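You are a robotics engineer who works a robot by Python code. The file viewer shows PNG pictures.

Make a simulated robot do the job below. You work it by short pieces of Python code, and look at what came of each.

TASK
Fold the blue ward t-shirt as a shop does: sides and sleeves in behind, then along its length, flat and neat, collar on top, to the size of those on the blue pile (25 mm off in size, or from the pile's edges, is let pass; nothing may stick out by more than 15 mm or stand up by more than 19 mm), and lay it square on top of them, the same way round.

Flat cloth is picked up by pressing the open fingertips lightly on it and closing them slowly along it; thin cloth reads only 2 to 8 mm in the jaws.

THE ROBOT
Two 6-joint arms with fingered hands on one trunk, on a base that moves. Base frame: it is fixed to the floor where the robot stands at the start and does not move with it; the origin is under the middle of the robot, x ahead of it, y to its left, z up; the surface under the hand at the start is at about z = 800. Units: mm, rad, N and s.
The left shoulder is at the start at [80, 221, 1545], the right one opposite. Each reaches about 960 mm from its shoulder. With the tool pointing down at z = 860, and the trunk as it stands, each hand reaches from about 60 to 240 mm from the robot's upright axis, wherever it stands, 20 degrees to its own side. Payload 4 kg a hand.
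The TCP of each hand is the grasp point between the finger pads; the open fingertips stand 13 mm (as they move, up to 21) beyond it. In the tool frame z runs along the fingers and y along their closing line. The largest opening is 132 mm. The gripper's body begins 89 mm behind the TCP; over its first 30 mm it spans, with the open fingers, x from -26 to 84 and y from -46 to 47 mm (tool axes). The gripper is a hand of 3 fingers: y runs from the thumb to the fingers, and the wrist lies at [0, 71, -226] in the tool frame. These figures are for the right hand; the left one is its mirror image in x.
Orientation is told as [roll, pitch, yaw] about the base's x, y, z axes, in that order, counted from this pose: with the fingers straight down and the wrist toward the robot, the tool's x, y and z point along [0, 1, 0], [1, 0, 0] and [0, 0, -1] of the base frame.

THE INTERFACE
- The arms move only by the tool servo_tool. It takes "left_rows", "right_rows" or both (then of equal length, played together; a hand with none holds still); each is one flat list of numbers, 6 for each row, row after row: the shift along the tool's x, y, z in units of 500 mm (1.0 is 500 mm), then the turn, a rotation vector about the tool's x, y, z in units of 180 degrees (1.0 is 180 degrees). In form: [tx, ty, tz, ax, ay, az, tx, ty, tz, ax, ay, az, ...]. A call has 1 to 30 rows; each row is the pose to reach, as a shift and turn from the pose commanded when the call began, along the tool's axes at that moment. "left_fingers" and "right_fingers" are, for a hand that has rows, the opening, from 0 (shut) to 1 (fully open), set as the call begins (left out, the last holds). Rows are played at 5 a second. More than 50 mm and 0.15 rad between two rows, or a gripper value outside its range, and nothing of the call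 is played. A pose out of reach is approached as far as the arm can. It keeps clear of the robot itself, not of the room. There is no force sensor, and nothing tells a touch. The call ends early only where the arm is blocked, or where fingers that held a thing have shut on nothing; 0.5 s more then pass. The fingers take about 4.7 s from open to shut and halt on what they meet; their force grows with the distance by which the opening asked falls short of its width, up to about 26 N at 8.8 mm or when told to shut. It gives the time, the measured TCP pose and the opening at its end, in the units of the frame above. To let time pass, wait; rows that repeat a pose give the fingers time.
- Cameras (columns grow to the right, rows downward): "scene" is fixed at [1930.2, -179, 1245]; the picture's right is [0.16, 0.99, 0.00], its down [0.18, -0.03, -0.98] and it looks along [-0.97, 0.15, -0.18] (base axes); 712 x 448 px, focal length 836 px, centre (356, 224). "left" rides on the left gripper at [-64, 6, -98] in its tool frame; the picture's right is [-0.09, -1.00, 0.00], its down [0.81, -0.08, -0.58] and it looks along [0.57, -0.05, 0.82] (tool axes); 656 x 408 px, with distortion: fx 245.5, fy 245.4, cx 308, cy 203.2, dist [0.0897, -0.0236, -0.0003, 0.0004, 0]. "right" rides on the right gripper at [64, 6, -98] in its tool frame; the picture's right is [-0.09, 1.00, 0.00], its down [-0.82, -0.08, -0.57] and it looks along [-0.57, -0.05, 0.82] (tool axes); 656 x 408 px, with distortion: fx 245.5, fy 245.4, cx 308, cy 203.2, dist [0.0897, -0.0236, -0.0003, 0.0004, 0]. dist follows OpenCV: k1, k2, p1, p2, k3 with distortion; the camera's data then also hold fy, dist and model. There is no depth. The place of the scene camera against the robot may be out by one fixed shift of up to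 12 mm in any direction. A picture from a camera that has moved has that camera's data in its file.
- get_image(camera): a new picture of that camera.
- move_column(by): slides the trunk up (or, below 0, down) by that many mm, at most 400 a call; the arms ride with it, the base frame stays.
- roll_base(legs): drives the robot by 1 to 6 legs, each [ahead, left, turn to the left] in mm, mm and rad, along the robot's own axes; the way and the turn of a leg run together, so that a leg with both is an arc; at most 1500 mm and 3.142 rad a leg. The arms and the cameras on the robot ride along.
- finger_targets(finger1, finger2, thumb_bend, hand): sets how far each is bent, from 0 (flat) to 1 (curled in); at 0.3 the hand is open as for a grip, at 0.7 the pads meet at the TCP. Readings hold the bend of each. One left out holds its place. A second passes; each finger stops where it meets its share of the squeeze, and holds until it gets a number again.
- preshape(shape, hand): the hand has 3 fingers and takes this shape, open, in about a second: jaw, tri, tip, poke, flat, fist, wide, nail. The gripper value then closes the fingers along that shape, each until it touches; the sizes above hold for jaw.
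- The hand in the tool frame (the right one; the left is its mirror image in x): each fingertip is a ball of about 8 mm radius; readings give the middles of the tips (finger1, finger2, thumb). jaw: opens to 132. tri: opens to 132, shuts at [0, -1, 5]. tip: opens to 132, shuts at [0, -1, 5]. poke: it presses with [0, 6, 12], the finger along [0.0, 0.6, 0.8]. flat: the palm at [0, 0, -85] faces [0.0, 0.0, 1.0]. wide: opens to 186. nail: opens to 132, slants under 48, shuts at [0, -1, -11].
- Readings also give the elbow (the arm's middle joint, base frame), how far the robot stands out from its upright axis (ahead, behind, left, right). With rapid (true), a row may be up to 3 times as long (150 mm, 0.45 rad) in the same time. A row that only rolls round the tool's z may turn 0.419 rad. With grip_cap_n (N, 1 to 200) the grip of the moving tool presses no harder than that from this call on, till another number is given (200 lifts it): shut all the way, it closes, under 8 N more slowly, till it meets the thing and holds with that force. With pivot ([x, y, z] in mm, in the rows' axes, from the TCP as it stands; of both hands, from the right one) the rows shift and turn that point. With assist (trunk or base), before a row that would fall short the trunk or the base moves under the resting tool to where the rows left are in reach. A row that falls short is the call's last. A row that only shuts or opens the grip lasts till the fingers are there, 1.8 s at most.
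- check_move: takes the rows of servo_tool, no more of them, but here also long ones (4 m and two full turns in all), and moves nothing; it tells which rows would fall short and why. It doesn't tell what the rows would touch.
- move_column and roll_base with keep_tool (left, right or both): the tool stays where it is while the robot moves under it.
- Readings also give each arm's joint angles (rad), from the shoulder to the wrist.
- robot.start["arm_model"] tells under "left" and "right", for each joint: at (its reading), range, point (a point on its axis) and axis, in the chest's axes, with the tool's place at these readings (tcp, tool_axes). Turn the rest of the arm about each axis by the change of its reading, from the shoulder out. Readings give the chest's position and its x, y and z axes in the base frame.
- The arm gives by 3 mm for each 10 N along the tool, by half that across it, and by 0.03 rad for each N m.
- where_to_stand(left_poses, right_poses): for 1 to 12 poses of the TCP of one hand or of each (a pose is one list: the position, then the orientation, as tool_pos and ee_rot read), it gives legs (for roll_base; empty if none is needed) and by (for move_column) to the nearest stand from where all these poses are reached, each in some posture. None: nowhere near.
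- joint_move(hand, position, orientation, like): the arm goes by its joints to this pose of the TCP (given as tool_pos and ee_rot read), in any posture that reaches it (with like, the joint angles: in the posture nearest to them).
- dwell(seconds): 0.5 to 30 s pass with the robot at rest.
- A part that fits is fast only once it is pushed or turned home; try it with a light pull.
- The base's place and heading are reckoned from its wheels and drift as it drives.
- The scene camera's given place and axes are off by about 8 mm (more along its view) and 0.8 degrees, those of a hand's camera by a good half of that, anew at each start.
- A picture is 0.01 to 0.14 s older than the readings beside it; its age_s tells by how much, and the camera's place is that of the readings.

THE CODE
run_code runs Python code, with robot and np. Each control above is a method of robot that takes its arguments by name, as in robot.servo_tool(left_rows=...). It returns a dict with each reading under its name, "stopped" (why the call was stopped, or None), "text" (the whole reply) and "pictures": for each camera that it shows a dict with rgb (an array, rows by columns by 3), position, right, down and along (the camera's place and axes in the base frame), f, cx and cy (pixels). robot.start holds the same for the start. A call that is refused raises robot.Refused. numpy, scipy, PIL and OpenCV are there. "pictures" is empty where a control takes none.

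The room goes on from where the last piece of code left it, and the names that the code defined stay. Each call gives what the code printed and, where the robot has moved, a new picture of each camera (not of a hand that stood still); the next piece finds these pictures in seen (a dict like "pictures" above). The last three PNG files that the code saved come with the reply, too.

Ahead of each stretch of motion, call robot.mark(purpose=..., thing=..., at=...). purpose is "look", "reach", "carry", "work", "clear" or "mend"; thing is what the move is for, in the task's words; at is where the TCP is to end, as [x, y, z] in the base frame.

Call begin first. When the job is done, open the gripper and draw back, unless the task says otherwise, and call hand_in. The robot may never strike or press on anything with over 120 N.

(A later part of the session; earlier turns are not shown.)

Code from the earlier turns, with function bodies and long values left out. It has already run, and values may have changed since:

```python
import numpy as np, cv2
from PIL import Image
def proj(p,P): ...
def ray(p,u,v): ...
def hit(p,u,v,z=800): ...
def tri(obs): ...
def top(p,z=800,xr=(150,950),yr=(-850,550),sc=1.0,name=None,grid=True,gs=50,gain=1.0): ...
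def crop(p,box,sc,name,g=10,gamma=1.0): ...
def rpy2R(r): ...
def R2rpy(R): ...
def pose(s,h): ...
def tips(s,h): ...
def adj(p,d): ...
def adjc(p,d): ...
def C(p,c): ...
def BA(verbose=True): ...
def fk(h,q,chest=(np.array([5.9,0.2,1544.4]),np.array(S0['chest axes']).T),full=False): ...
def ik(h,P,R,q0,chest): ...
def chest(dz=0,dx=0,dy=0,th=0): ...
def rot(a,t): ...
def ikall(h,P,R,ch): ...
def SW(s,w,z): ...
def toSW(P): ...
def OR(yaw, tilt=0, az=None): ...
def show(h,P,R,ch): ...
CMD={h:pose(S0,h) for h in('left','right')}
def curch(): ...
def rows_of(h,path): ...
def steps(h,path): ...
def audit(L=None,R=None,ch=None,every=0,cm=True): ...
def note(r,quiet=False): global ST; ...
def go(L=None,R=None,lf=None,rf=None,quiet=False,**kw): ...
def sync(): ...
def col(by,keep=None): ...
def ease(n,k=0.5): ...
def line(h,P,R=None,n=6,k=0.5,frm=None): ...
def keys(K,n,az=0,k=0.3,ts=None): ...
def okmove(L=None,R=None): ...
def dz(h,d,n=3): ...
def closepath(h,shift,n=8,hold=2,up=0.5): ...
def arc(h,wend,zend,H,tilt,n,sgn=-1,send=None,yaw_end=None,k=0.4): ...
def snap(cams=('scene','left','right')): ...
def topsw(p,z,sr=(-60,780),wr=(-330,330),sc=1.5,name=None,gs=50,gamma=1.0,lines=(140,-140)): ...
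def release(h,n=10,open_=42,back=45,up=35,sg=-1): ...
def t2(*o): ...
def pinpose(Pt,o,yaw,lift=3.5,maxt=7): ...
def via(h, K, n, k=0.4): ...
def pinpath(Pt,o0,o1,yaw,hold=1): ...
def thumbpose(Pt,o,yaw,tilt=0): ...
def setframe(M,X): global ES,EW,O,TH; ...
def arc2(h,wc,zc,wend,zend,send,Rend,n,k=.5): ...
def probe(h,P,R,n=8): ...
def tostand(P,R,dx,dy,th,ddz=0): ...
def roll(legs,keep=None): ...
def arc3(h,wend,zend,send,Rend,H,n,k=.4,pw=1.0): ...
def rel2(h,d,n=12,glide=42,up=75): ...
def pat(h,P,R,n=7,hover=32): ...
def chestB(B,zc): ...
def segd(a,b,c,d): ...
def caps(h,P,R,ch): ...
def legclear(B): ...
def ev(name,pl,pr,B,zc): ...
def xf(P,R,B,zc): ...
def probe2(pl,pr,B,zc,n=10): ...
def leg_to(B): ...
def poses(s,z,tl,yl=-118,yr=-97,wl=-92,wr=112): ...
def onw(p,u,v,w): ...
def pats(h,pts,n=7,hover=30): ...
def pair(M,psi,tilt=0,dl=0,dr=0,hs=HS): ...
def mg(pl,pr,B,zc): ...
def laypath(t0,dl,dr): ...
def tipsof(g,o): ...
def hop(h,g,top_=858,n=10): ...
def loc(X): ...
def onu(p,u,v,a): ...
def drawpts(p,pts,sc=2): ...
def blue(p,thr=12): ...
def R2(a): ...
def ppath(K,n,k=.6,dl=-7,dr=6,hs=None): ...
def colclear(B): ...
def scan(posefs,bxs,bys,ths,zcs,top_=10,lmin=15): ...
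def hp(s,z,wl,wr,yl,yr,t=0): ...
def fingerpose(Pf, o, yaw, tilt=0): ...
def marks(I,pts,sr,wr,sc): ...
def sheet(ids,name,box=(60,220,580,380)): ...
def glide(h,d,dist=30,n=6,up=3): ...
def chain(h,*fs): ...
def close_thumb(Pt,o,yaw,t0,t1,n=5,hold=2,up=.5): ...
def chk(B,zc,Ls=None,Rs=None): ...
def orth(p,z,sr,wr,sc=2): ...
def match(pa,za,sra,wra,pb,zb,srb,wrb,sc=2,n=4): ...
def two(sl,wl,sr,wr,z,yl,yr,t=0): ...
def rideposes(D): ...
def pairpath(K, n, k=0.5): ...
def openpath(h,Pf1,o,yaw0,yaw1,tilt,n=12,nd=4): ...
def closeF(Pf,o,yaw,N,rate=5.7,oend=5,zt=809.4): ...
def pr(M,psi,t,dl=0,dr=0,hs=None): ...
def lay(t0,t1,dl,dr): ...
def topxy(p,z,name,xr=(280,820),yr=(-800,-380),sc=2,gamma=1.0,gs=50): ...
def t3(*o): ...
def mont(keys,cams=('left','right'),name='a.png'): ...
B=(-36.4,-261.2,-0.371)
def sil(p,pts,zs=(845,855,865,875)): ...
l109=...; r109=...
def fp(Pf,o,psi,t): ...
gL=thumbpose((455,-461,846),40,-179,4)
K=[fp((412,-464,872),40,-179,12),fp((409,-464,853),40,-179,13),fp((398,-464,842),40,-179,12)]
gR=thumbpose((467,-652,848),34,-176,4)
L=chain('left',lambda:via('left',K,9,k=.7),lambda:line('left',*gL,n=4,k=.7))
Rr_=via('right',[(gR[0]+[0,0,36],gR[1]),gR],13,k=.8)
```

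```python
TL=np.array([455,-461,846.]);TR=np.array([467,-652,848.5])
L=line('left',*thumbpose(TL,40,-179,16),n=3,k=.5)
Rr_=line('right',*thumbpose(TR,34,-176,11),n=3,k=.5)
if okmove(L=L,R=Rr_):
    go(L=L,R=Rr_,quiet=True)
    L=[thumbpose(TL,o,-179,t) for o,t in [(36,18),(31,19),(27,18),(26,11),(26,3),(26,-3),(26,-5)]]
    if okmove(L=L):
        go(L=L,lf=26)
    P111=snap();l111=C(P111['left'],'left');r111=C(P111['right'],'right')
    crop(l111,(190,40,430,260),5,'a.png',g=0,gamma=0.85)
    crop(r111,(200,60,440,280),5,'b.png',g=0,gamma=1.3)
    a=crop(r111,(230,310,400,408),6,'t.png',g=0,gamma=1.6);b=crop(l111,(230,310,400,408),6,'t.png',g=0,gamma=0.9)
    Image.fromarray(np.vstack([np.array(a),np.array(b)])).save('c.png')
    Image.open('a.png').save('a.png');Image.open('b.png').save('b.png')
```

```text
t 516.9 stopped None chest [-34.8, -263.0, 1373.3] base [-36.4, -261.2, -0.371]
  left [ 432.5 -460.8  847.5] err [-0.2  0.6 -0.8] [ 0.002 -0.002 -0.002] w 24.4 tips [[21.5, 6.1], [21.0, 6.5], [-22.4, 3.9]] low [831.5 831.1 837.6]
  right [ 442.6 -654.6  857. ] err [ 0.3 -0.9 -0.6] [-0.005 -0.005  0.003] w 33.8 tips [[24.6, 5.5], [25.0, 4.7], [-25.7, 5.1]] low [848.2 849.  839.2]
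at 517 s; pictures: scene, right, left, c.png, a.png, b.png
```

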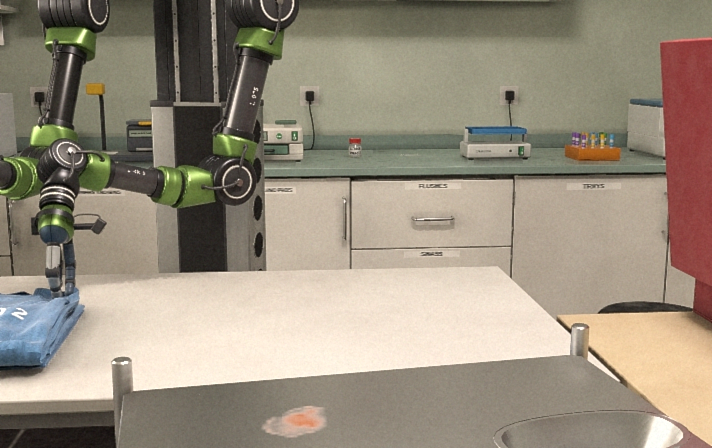

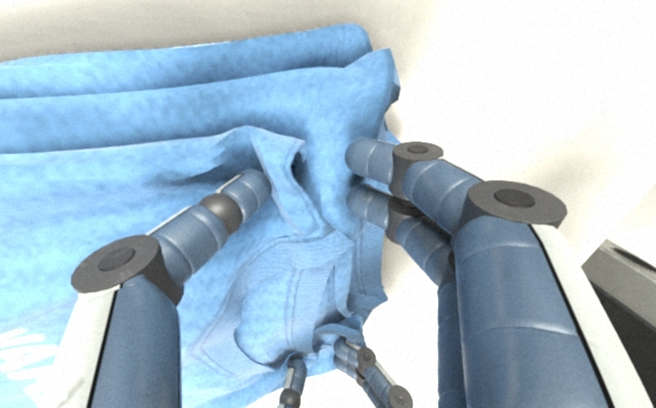

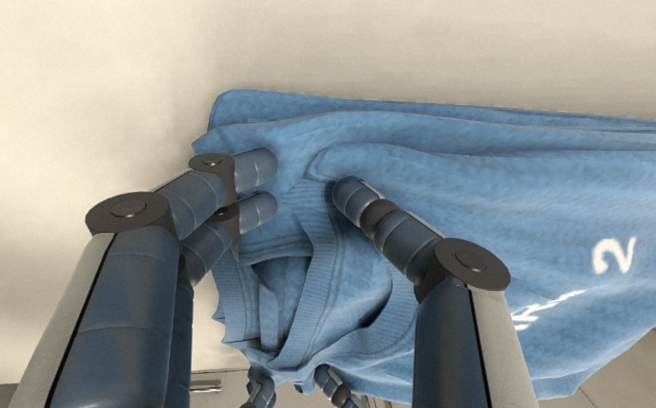

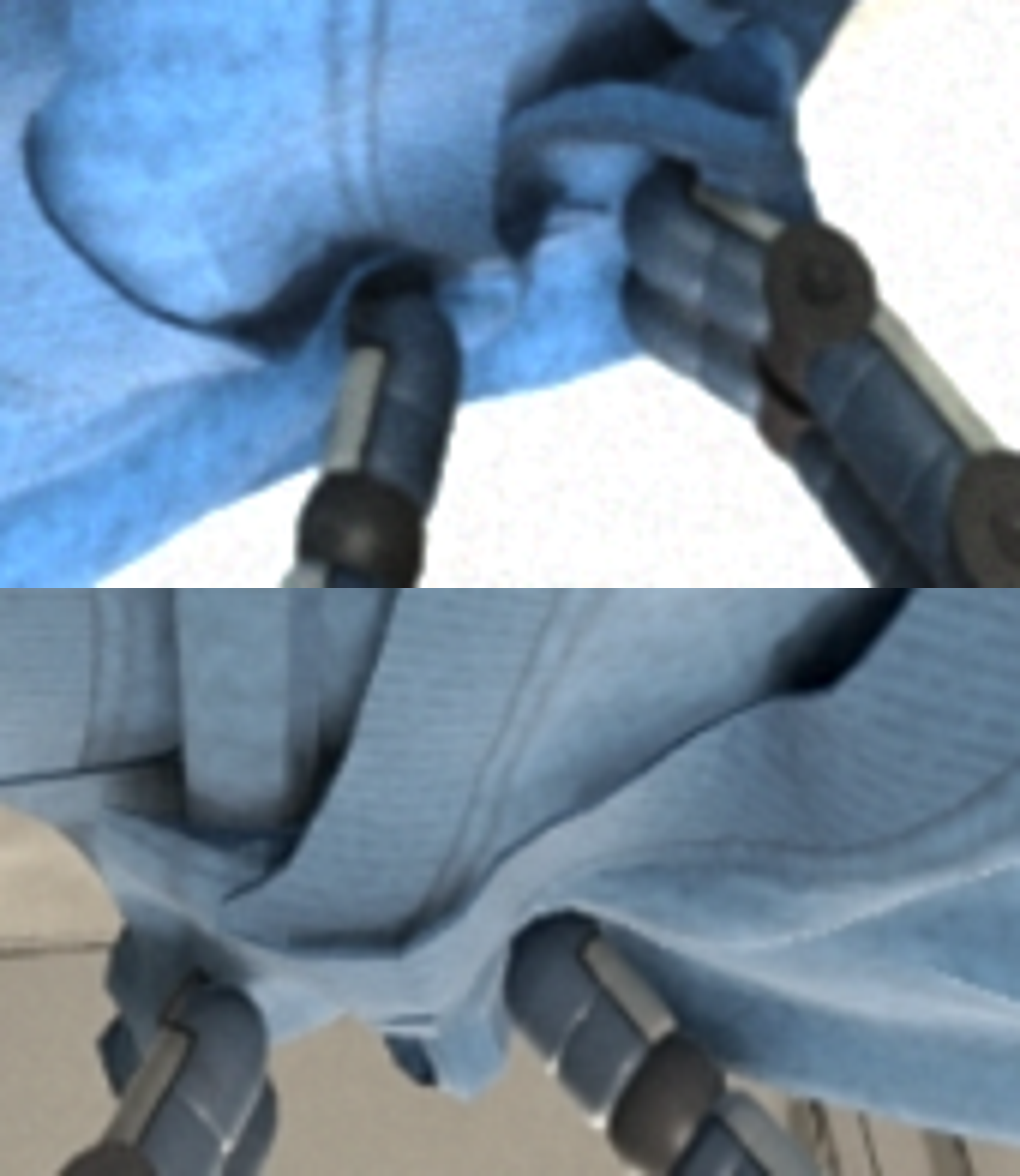

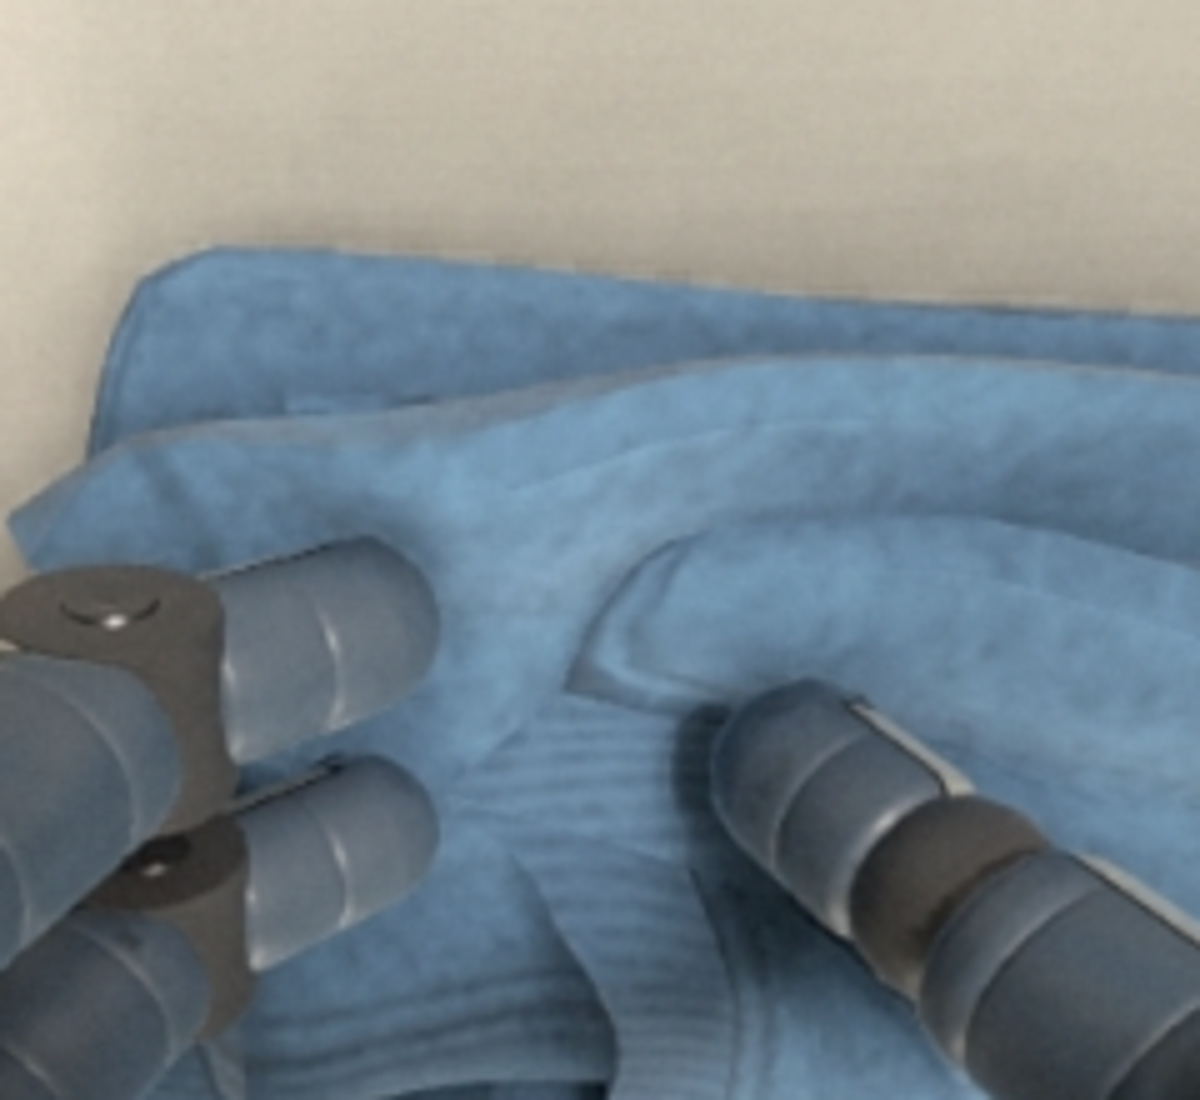

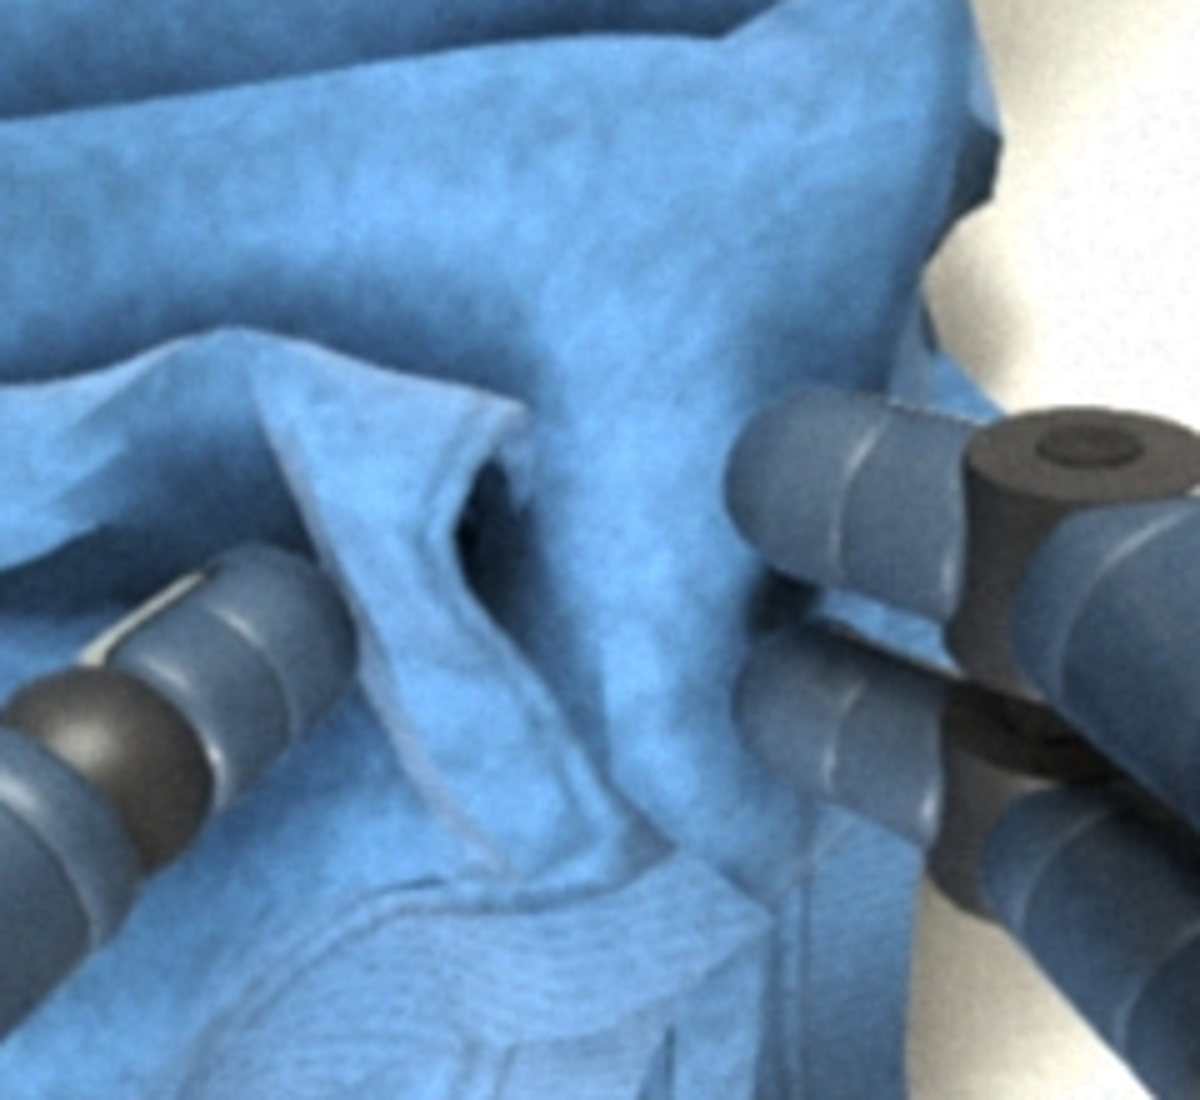

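```python
FL=CMD['left'][0]+CMD['left'][1]@np.array([0,21,5.2]);print(FL)
L=[fp(FL,o,-179,t) for o,t in [(23,2),(18,0.5),(12.5,0),(7,0),(2,0),(0,0),(0,0),(0,0),(0,0)]]
Rr_=closepath('right',-13,n=7,hold=2,up=3.5)
L+=line('left',L[-1][0]+[-3,0,20],n=4,k=.6,frm=L[-1]);Rr_+=line('right',Rr_[-1][0]+[-6,-2,14],OR(-176,-5,4),n=4,k=.6,frm=Rr_[-1])
if okmove(L=L,R=Rr_):
    robot.mark(purpose='work',thing='shoulders of the folded t-shirt (draw them square with the pile)',at=[375,-480,860])
    go(L=L,R=Rr_,lf=0,rf=0)
    P112=snap();l112=C(P112['left'],'left');r112=C(P112['right'],'right')
    crop(l112,(190,40,430,260),5,'a.png',g=0,gamma=0.85)
    crop(r112,(200,60,440,280),5,'b.png',g=0,gamma=1.3)
    a=crop(r112,(230,310,400,408),6,'t.png',g=0,gamma=1.6);b=crop(l112,(230,310,400,408),6,'t.png',g=0,gamma=0.9)
    Image.fromarray(np.vstack([np.array(a),np.array(b)])).save('c.png')
    Image.open('a.png').save('a.png');Image.open('b.png').save('b.png')
```

```text
[ 412.257 -461.746  841.256]
t 520.4 stopped None chest [-34.5, -263.2, 1373.3] base [-36.4, -261.2, -0.371]
  left [ 417.2 -460.4  865.3] err [-0.1  1.2 -1.2] [ 0.005  0.    -0.002] w 0.0 tips [[0.4, 3.6], [1.2, 3.8], [-2.2, 1.6]] low [853.8 853.4 855.7]
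  right [ 448.8 -655.8  874.4] err [-0.3 -1.  -0.7] [-0.002 -0.003  0.002] w 0.0 tips [[3.5, 6.1], [5.8, 6.4], [-8.1, 4.2]] low [860.6 860.5 861.5]
at 521 s; pictures: scene, right, left, c.png, a.png, b.png
```

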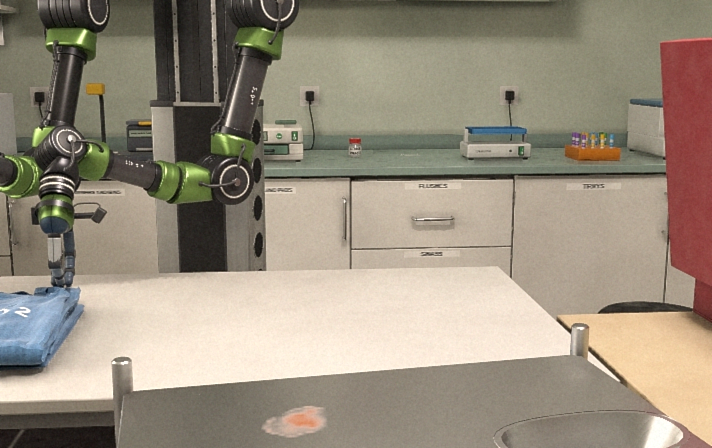

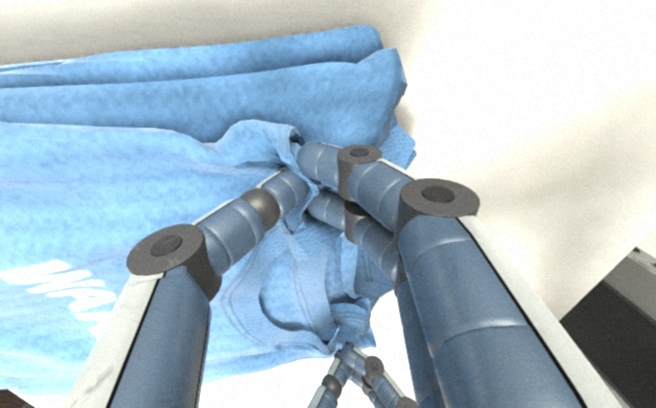

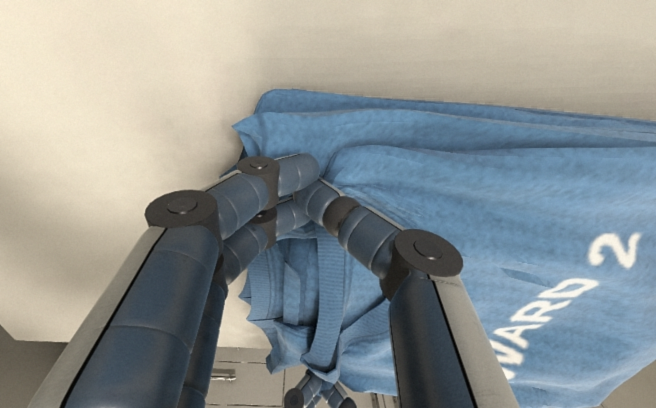

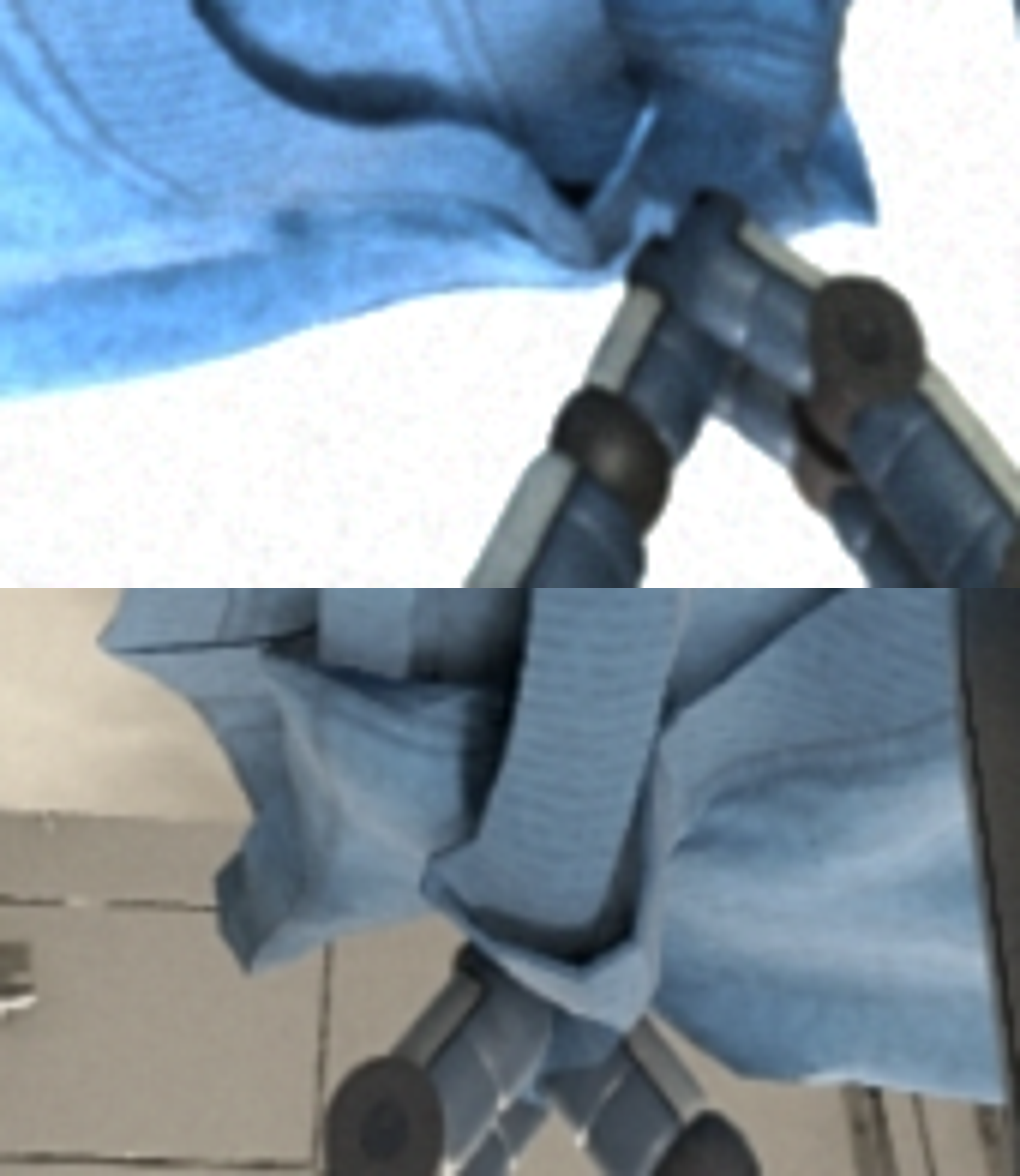

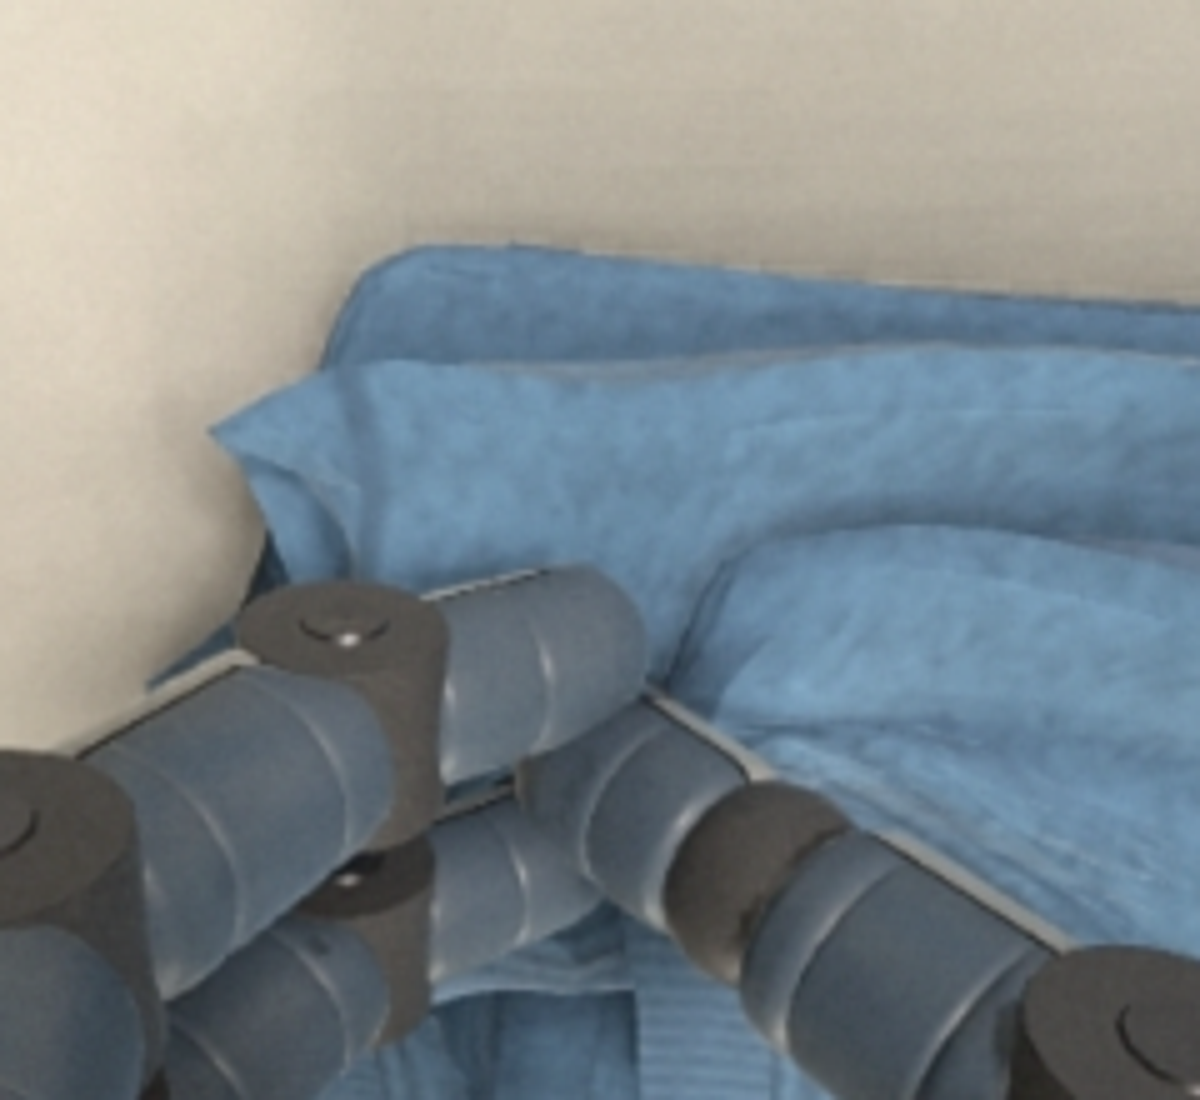

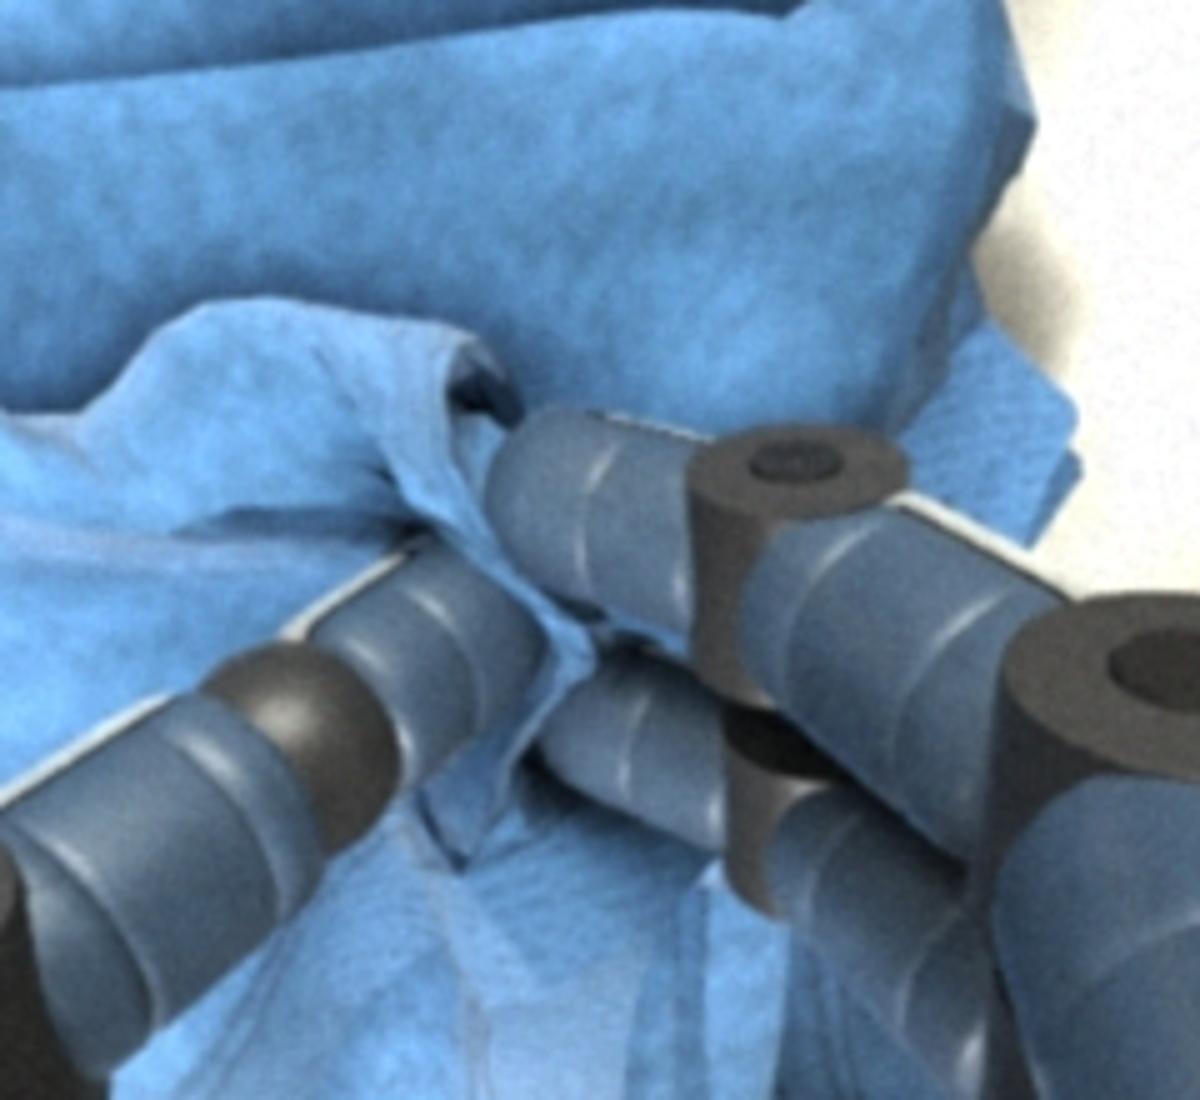

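```python
robot.mark(purpose='mend',thing='left shoulder of the folded t-shirt (pinch missed)',at=[432,-461,875])
L=line('left',(430,-461,878),n=7,k=.7)
if okmove(L=L):
    go(L=L,lf=40)
    P113=snap();l113=C(P113['left'],'left');r113=C(P113['right'],'right')
    crop(l113,(200,70,400,260),6,'a.png',g=10,gamma=0.85)
    crop(r113,(270,280,400,380),9,'b.png',g=10,gamma=1.6)
    crop(P113['scene'],(0,265,110,380),8,'c.png',g=10,gamma=0.8)
```

```text
t 522.8 stopped None chest [-34.5, -263.2, 1373.3] base [-36.4, -261.2, -0.371]
  left [ 430.  -460.3  876.8] err [ 0.   0.7 -1.2] [ 0.005  0.    -0.002] w 40.0 tips [[28.2, 5.4], [26.4, 4.8], [-29.0, 4.0]] low [863.5 863.9 864.8]
  right [ 448.8 -655.8  874.4] err [-0.3 -1.  -0.7] [-0.002 -0.003  0.002] w 0.0 tips [[3.5, 6.1], [5.8, 6.4], [-8.1, 4.2]] low [860.6 860.5 861.5]
at 523 s; pictures: scene, left, a.png, b.png, c.png
```

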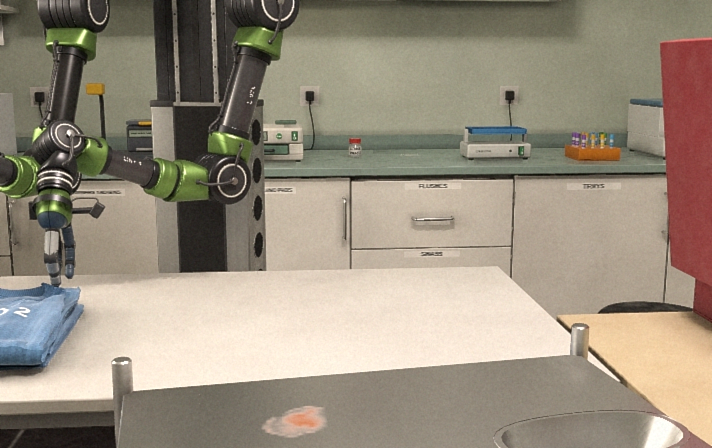

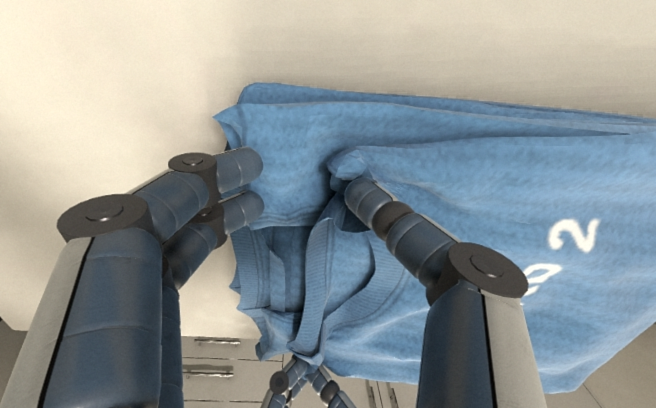

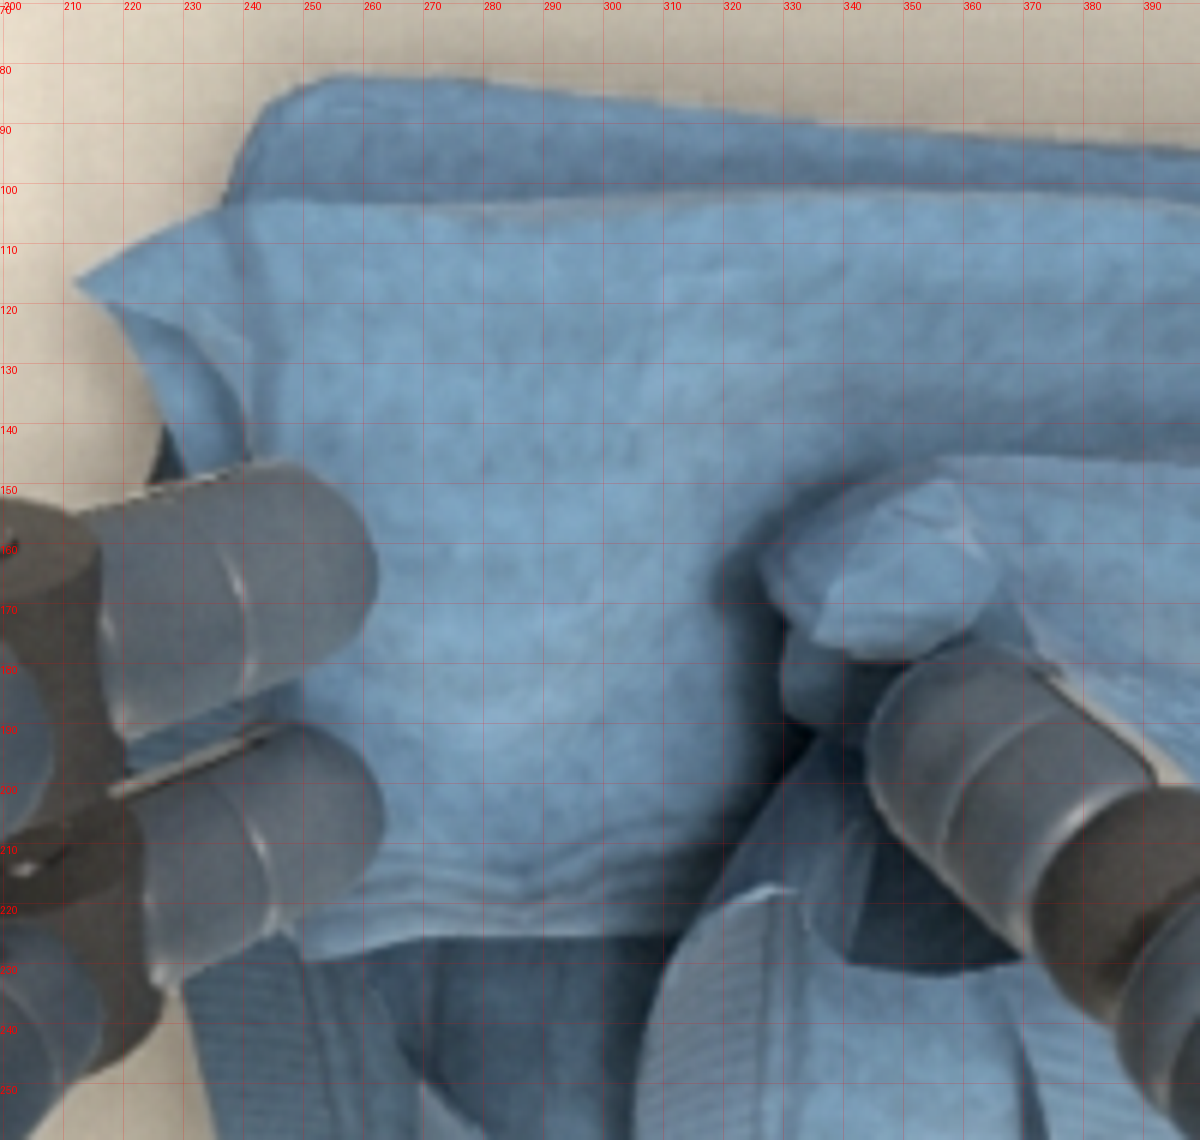

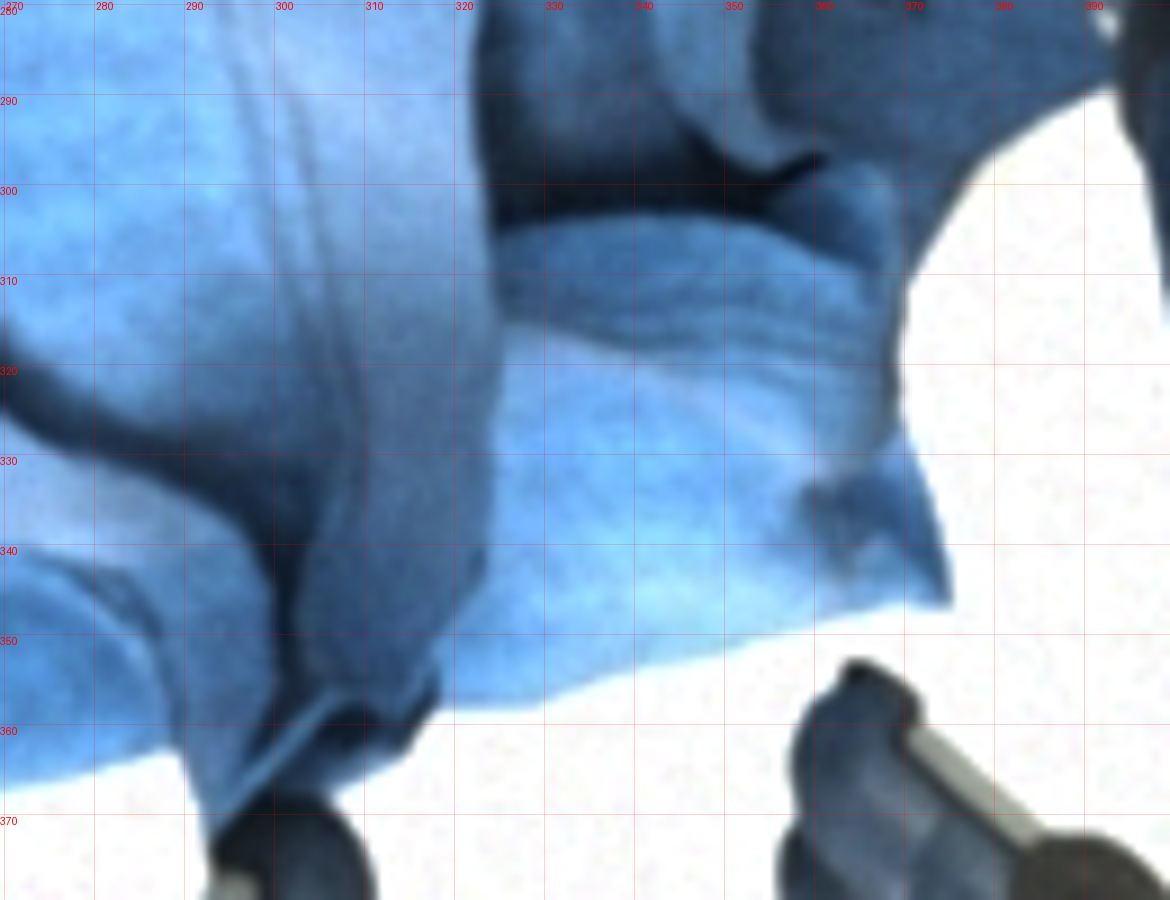

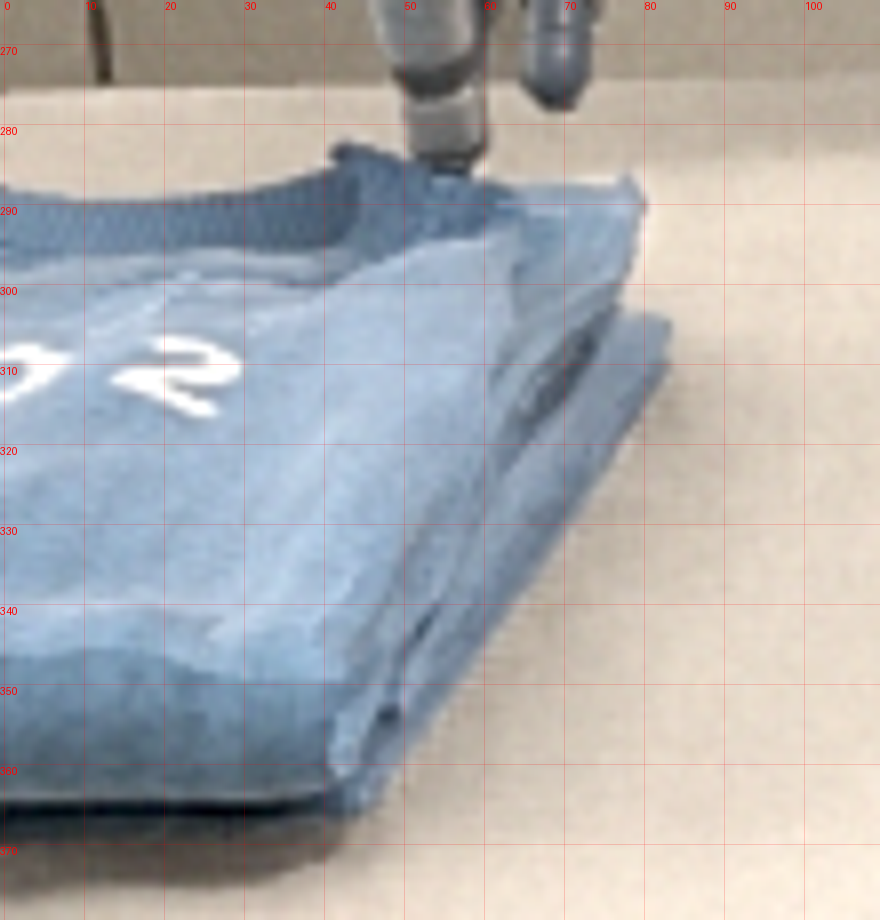

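```python
print(t3((l113,326,163),(r113,316,358)),t3((l113,329,218),(r113,293,371)),t3((l113,212,117),(r113,375,346)),t3((l113,250,229),(r113,364,309)))
L=via('left',[(np.array([433,-461,887.]),CMD['left'][1]),(np.array([454,-462,888.]),CMD['left'][1])],5,k=.7)
if okmove(L=L):
    go(L=L,lf=46)
    P114=snap();l114=C(P114['left'],'left');r114=C(P114['right'],'right')
    crop(l114,(200,70,400,260),6,'a.png',g=10,gamma=0.8)
    crop(r114,(260,290,390,390),9,'b.png',g=10,gamma=1.4)
```

```text
([441.7, -452.0, 856.6], [[1.1, 0.1], [0.6, -0.2]]) ([454.7, -476.2, 873.5], [[17.7, 3.0], [10.7, -3.5]]) ([379.6, -439.1, 844.6], [[-2.6, 0.2], [-1.3, -0.3]]) ([398.0, -510.8, 847.1], [[-0.4, 0.0], [-0.3, -0.1]])
t 524.2 stopped None chest [-34.3, -263.2, 1373.3] base [-36.4, -261.2, -0.371]
  left [ 454.5 -460.9  886.9] err [ 0.5  1.1 -1.1] [ 0.005  0.    -0.002] w 45.9 tips [[29.9, 4.8], [30.6, 5.8], [-31.6, 4.1]] low [874.2 873.  874.8]
  right [ 448.9 -655.8  874.4] err [-0.2 -1.  -0.7] [-0.002 -0.003  0.002] w 0.0 tips [[3.5, 6.1], [5.8, 6.4], [-8.1, 4.2]] low [860.6 860.5 861.5]
at 526 s; pictures: scene, left, a.png, b.png
```

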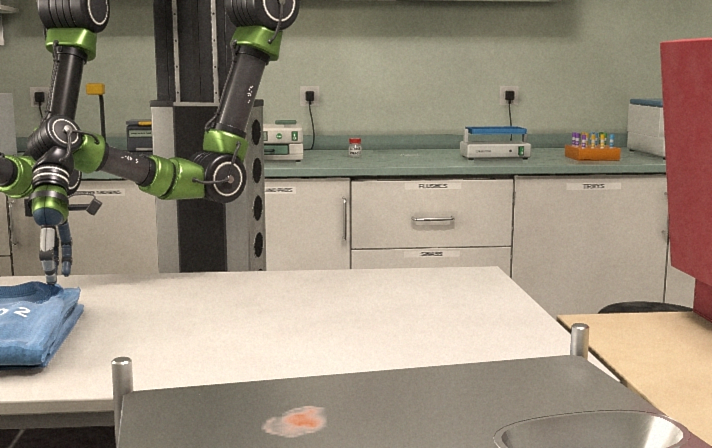

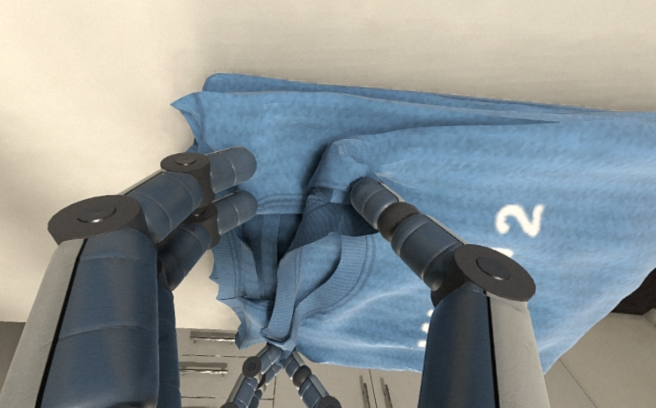

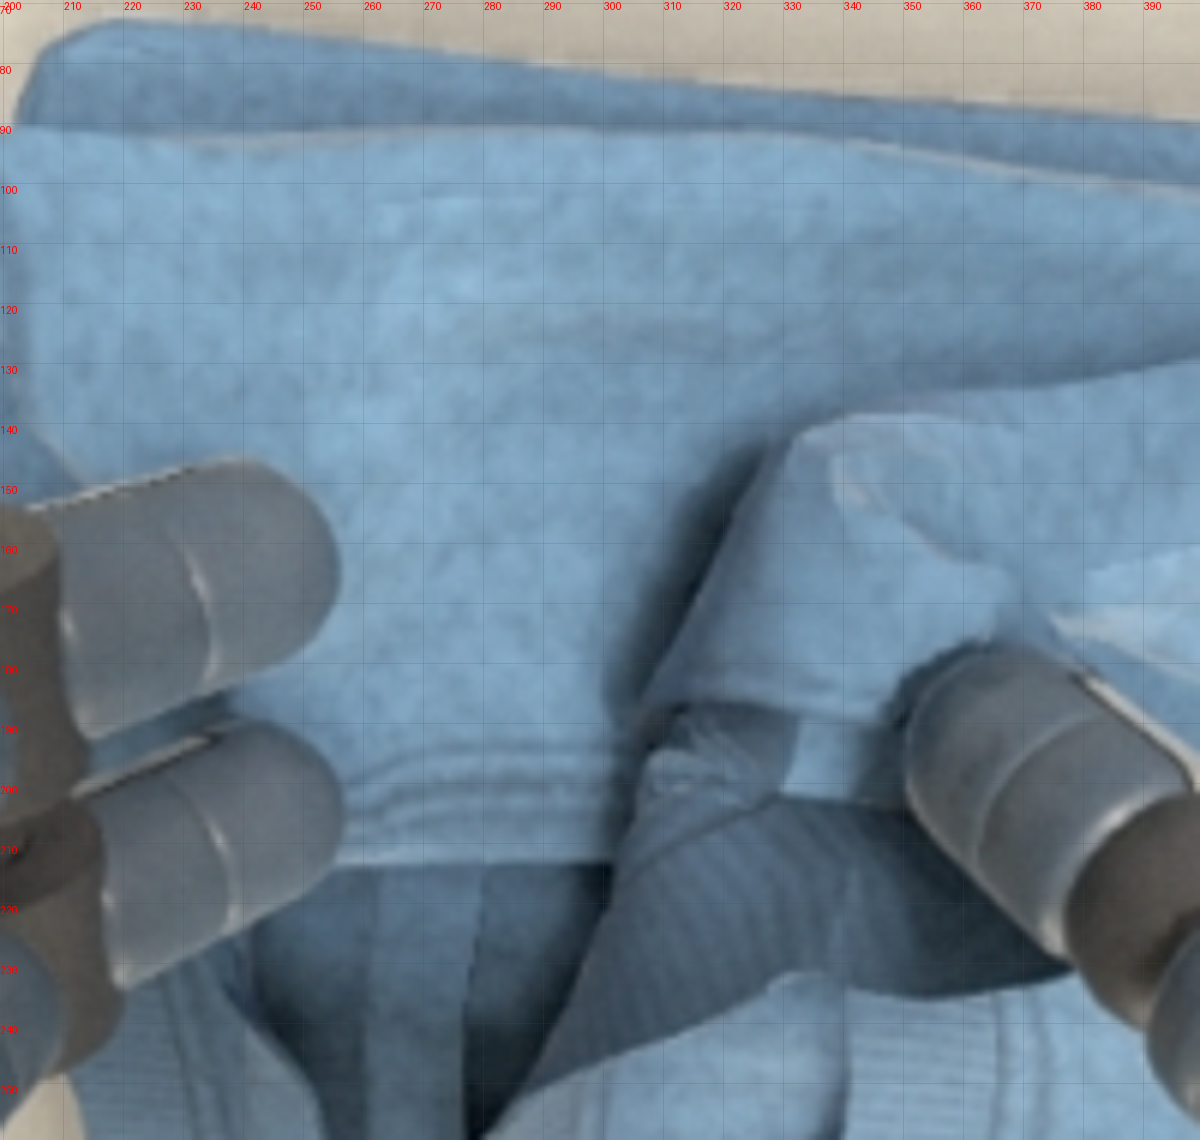

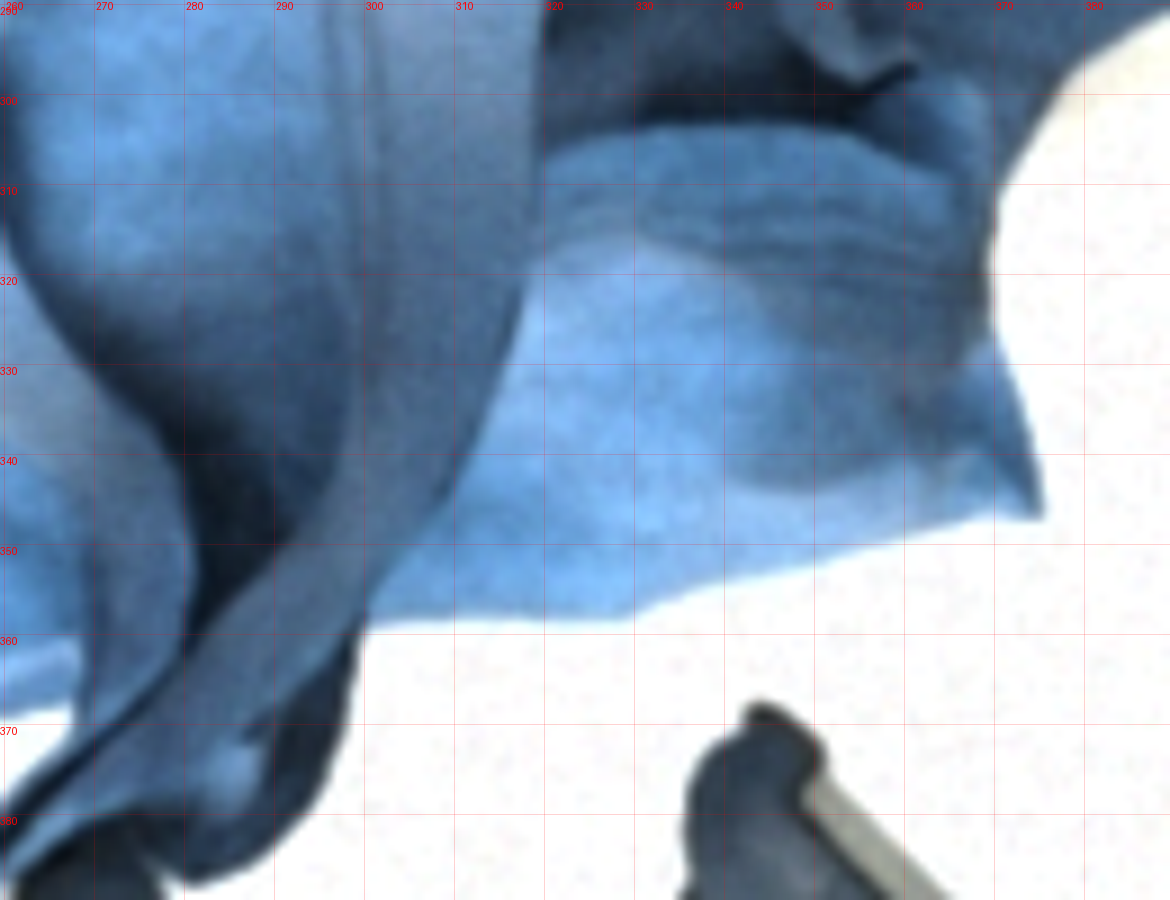

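```python
L=line('left',(452,-462,906),n=4,k=.7)
if okmove(L=L):
    go(L=L)
    P115=snap();l115=C(P115['left'],'left');r115=C(P115['right'],'right')
    crop(l115,(200,70,400,260),6,'a.png',g=10,gamma=0.8)
    crop(r115,(240,300,380,408),8,'b.png',g=10,gamma=1.4)
    crop(P115['scene'],(0,250,110,340),9,'c.png',g=10,gamma=0.8)
```

```text
t 529.4 stopped None chest [-34.4, -263.2, 1373.3] base [-36.4, -261.2, -0.371]
  left [ 452.3 -460.8  904.5] err [ 0.3  1.2 -1.5] [ 0.005  0.    -0.002] w 46.0 tips [[29.9, 4.8], [30.6, 5.8], [-31.6, 4.1]] low [891.8 890.6 892.4]
  right [ 448.8 -655.8  874.4] err [-0.3 -1.  -0.7] [-0.002 -0.003  0.002] w 0.0 tips [[3.5, 6.1], [5.8, 6.4], [-8.1, 4.2]] low [860.6 860.5 861.5]
at 529 s; pictures: scene, left, a.png, b.png, c.png
```

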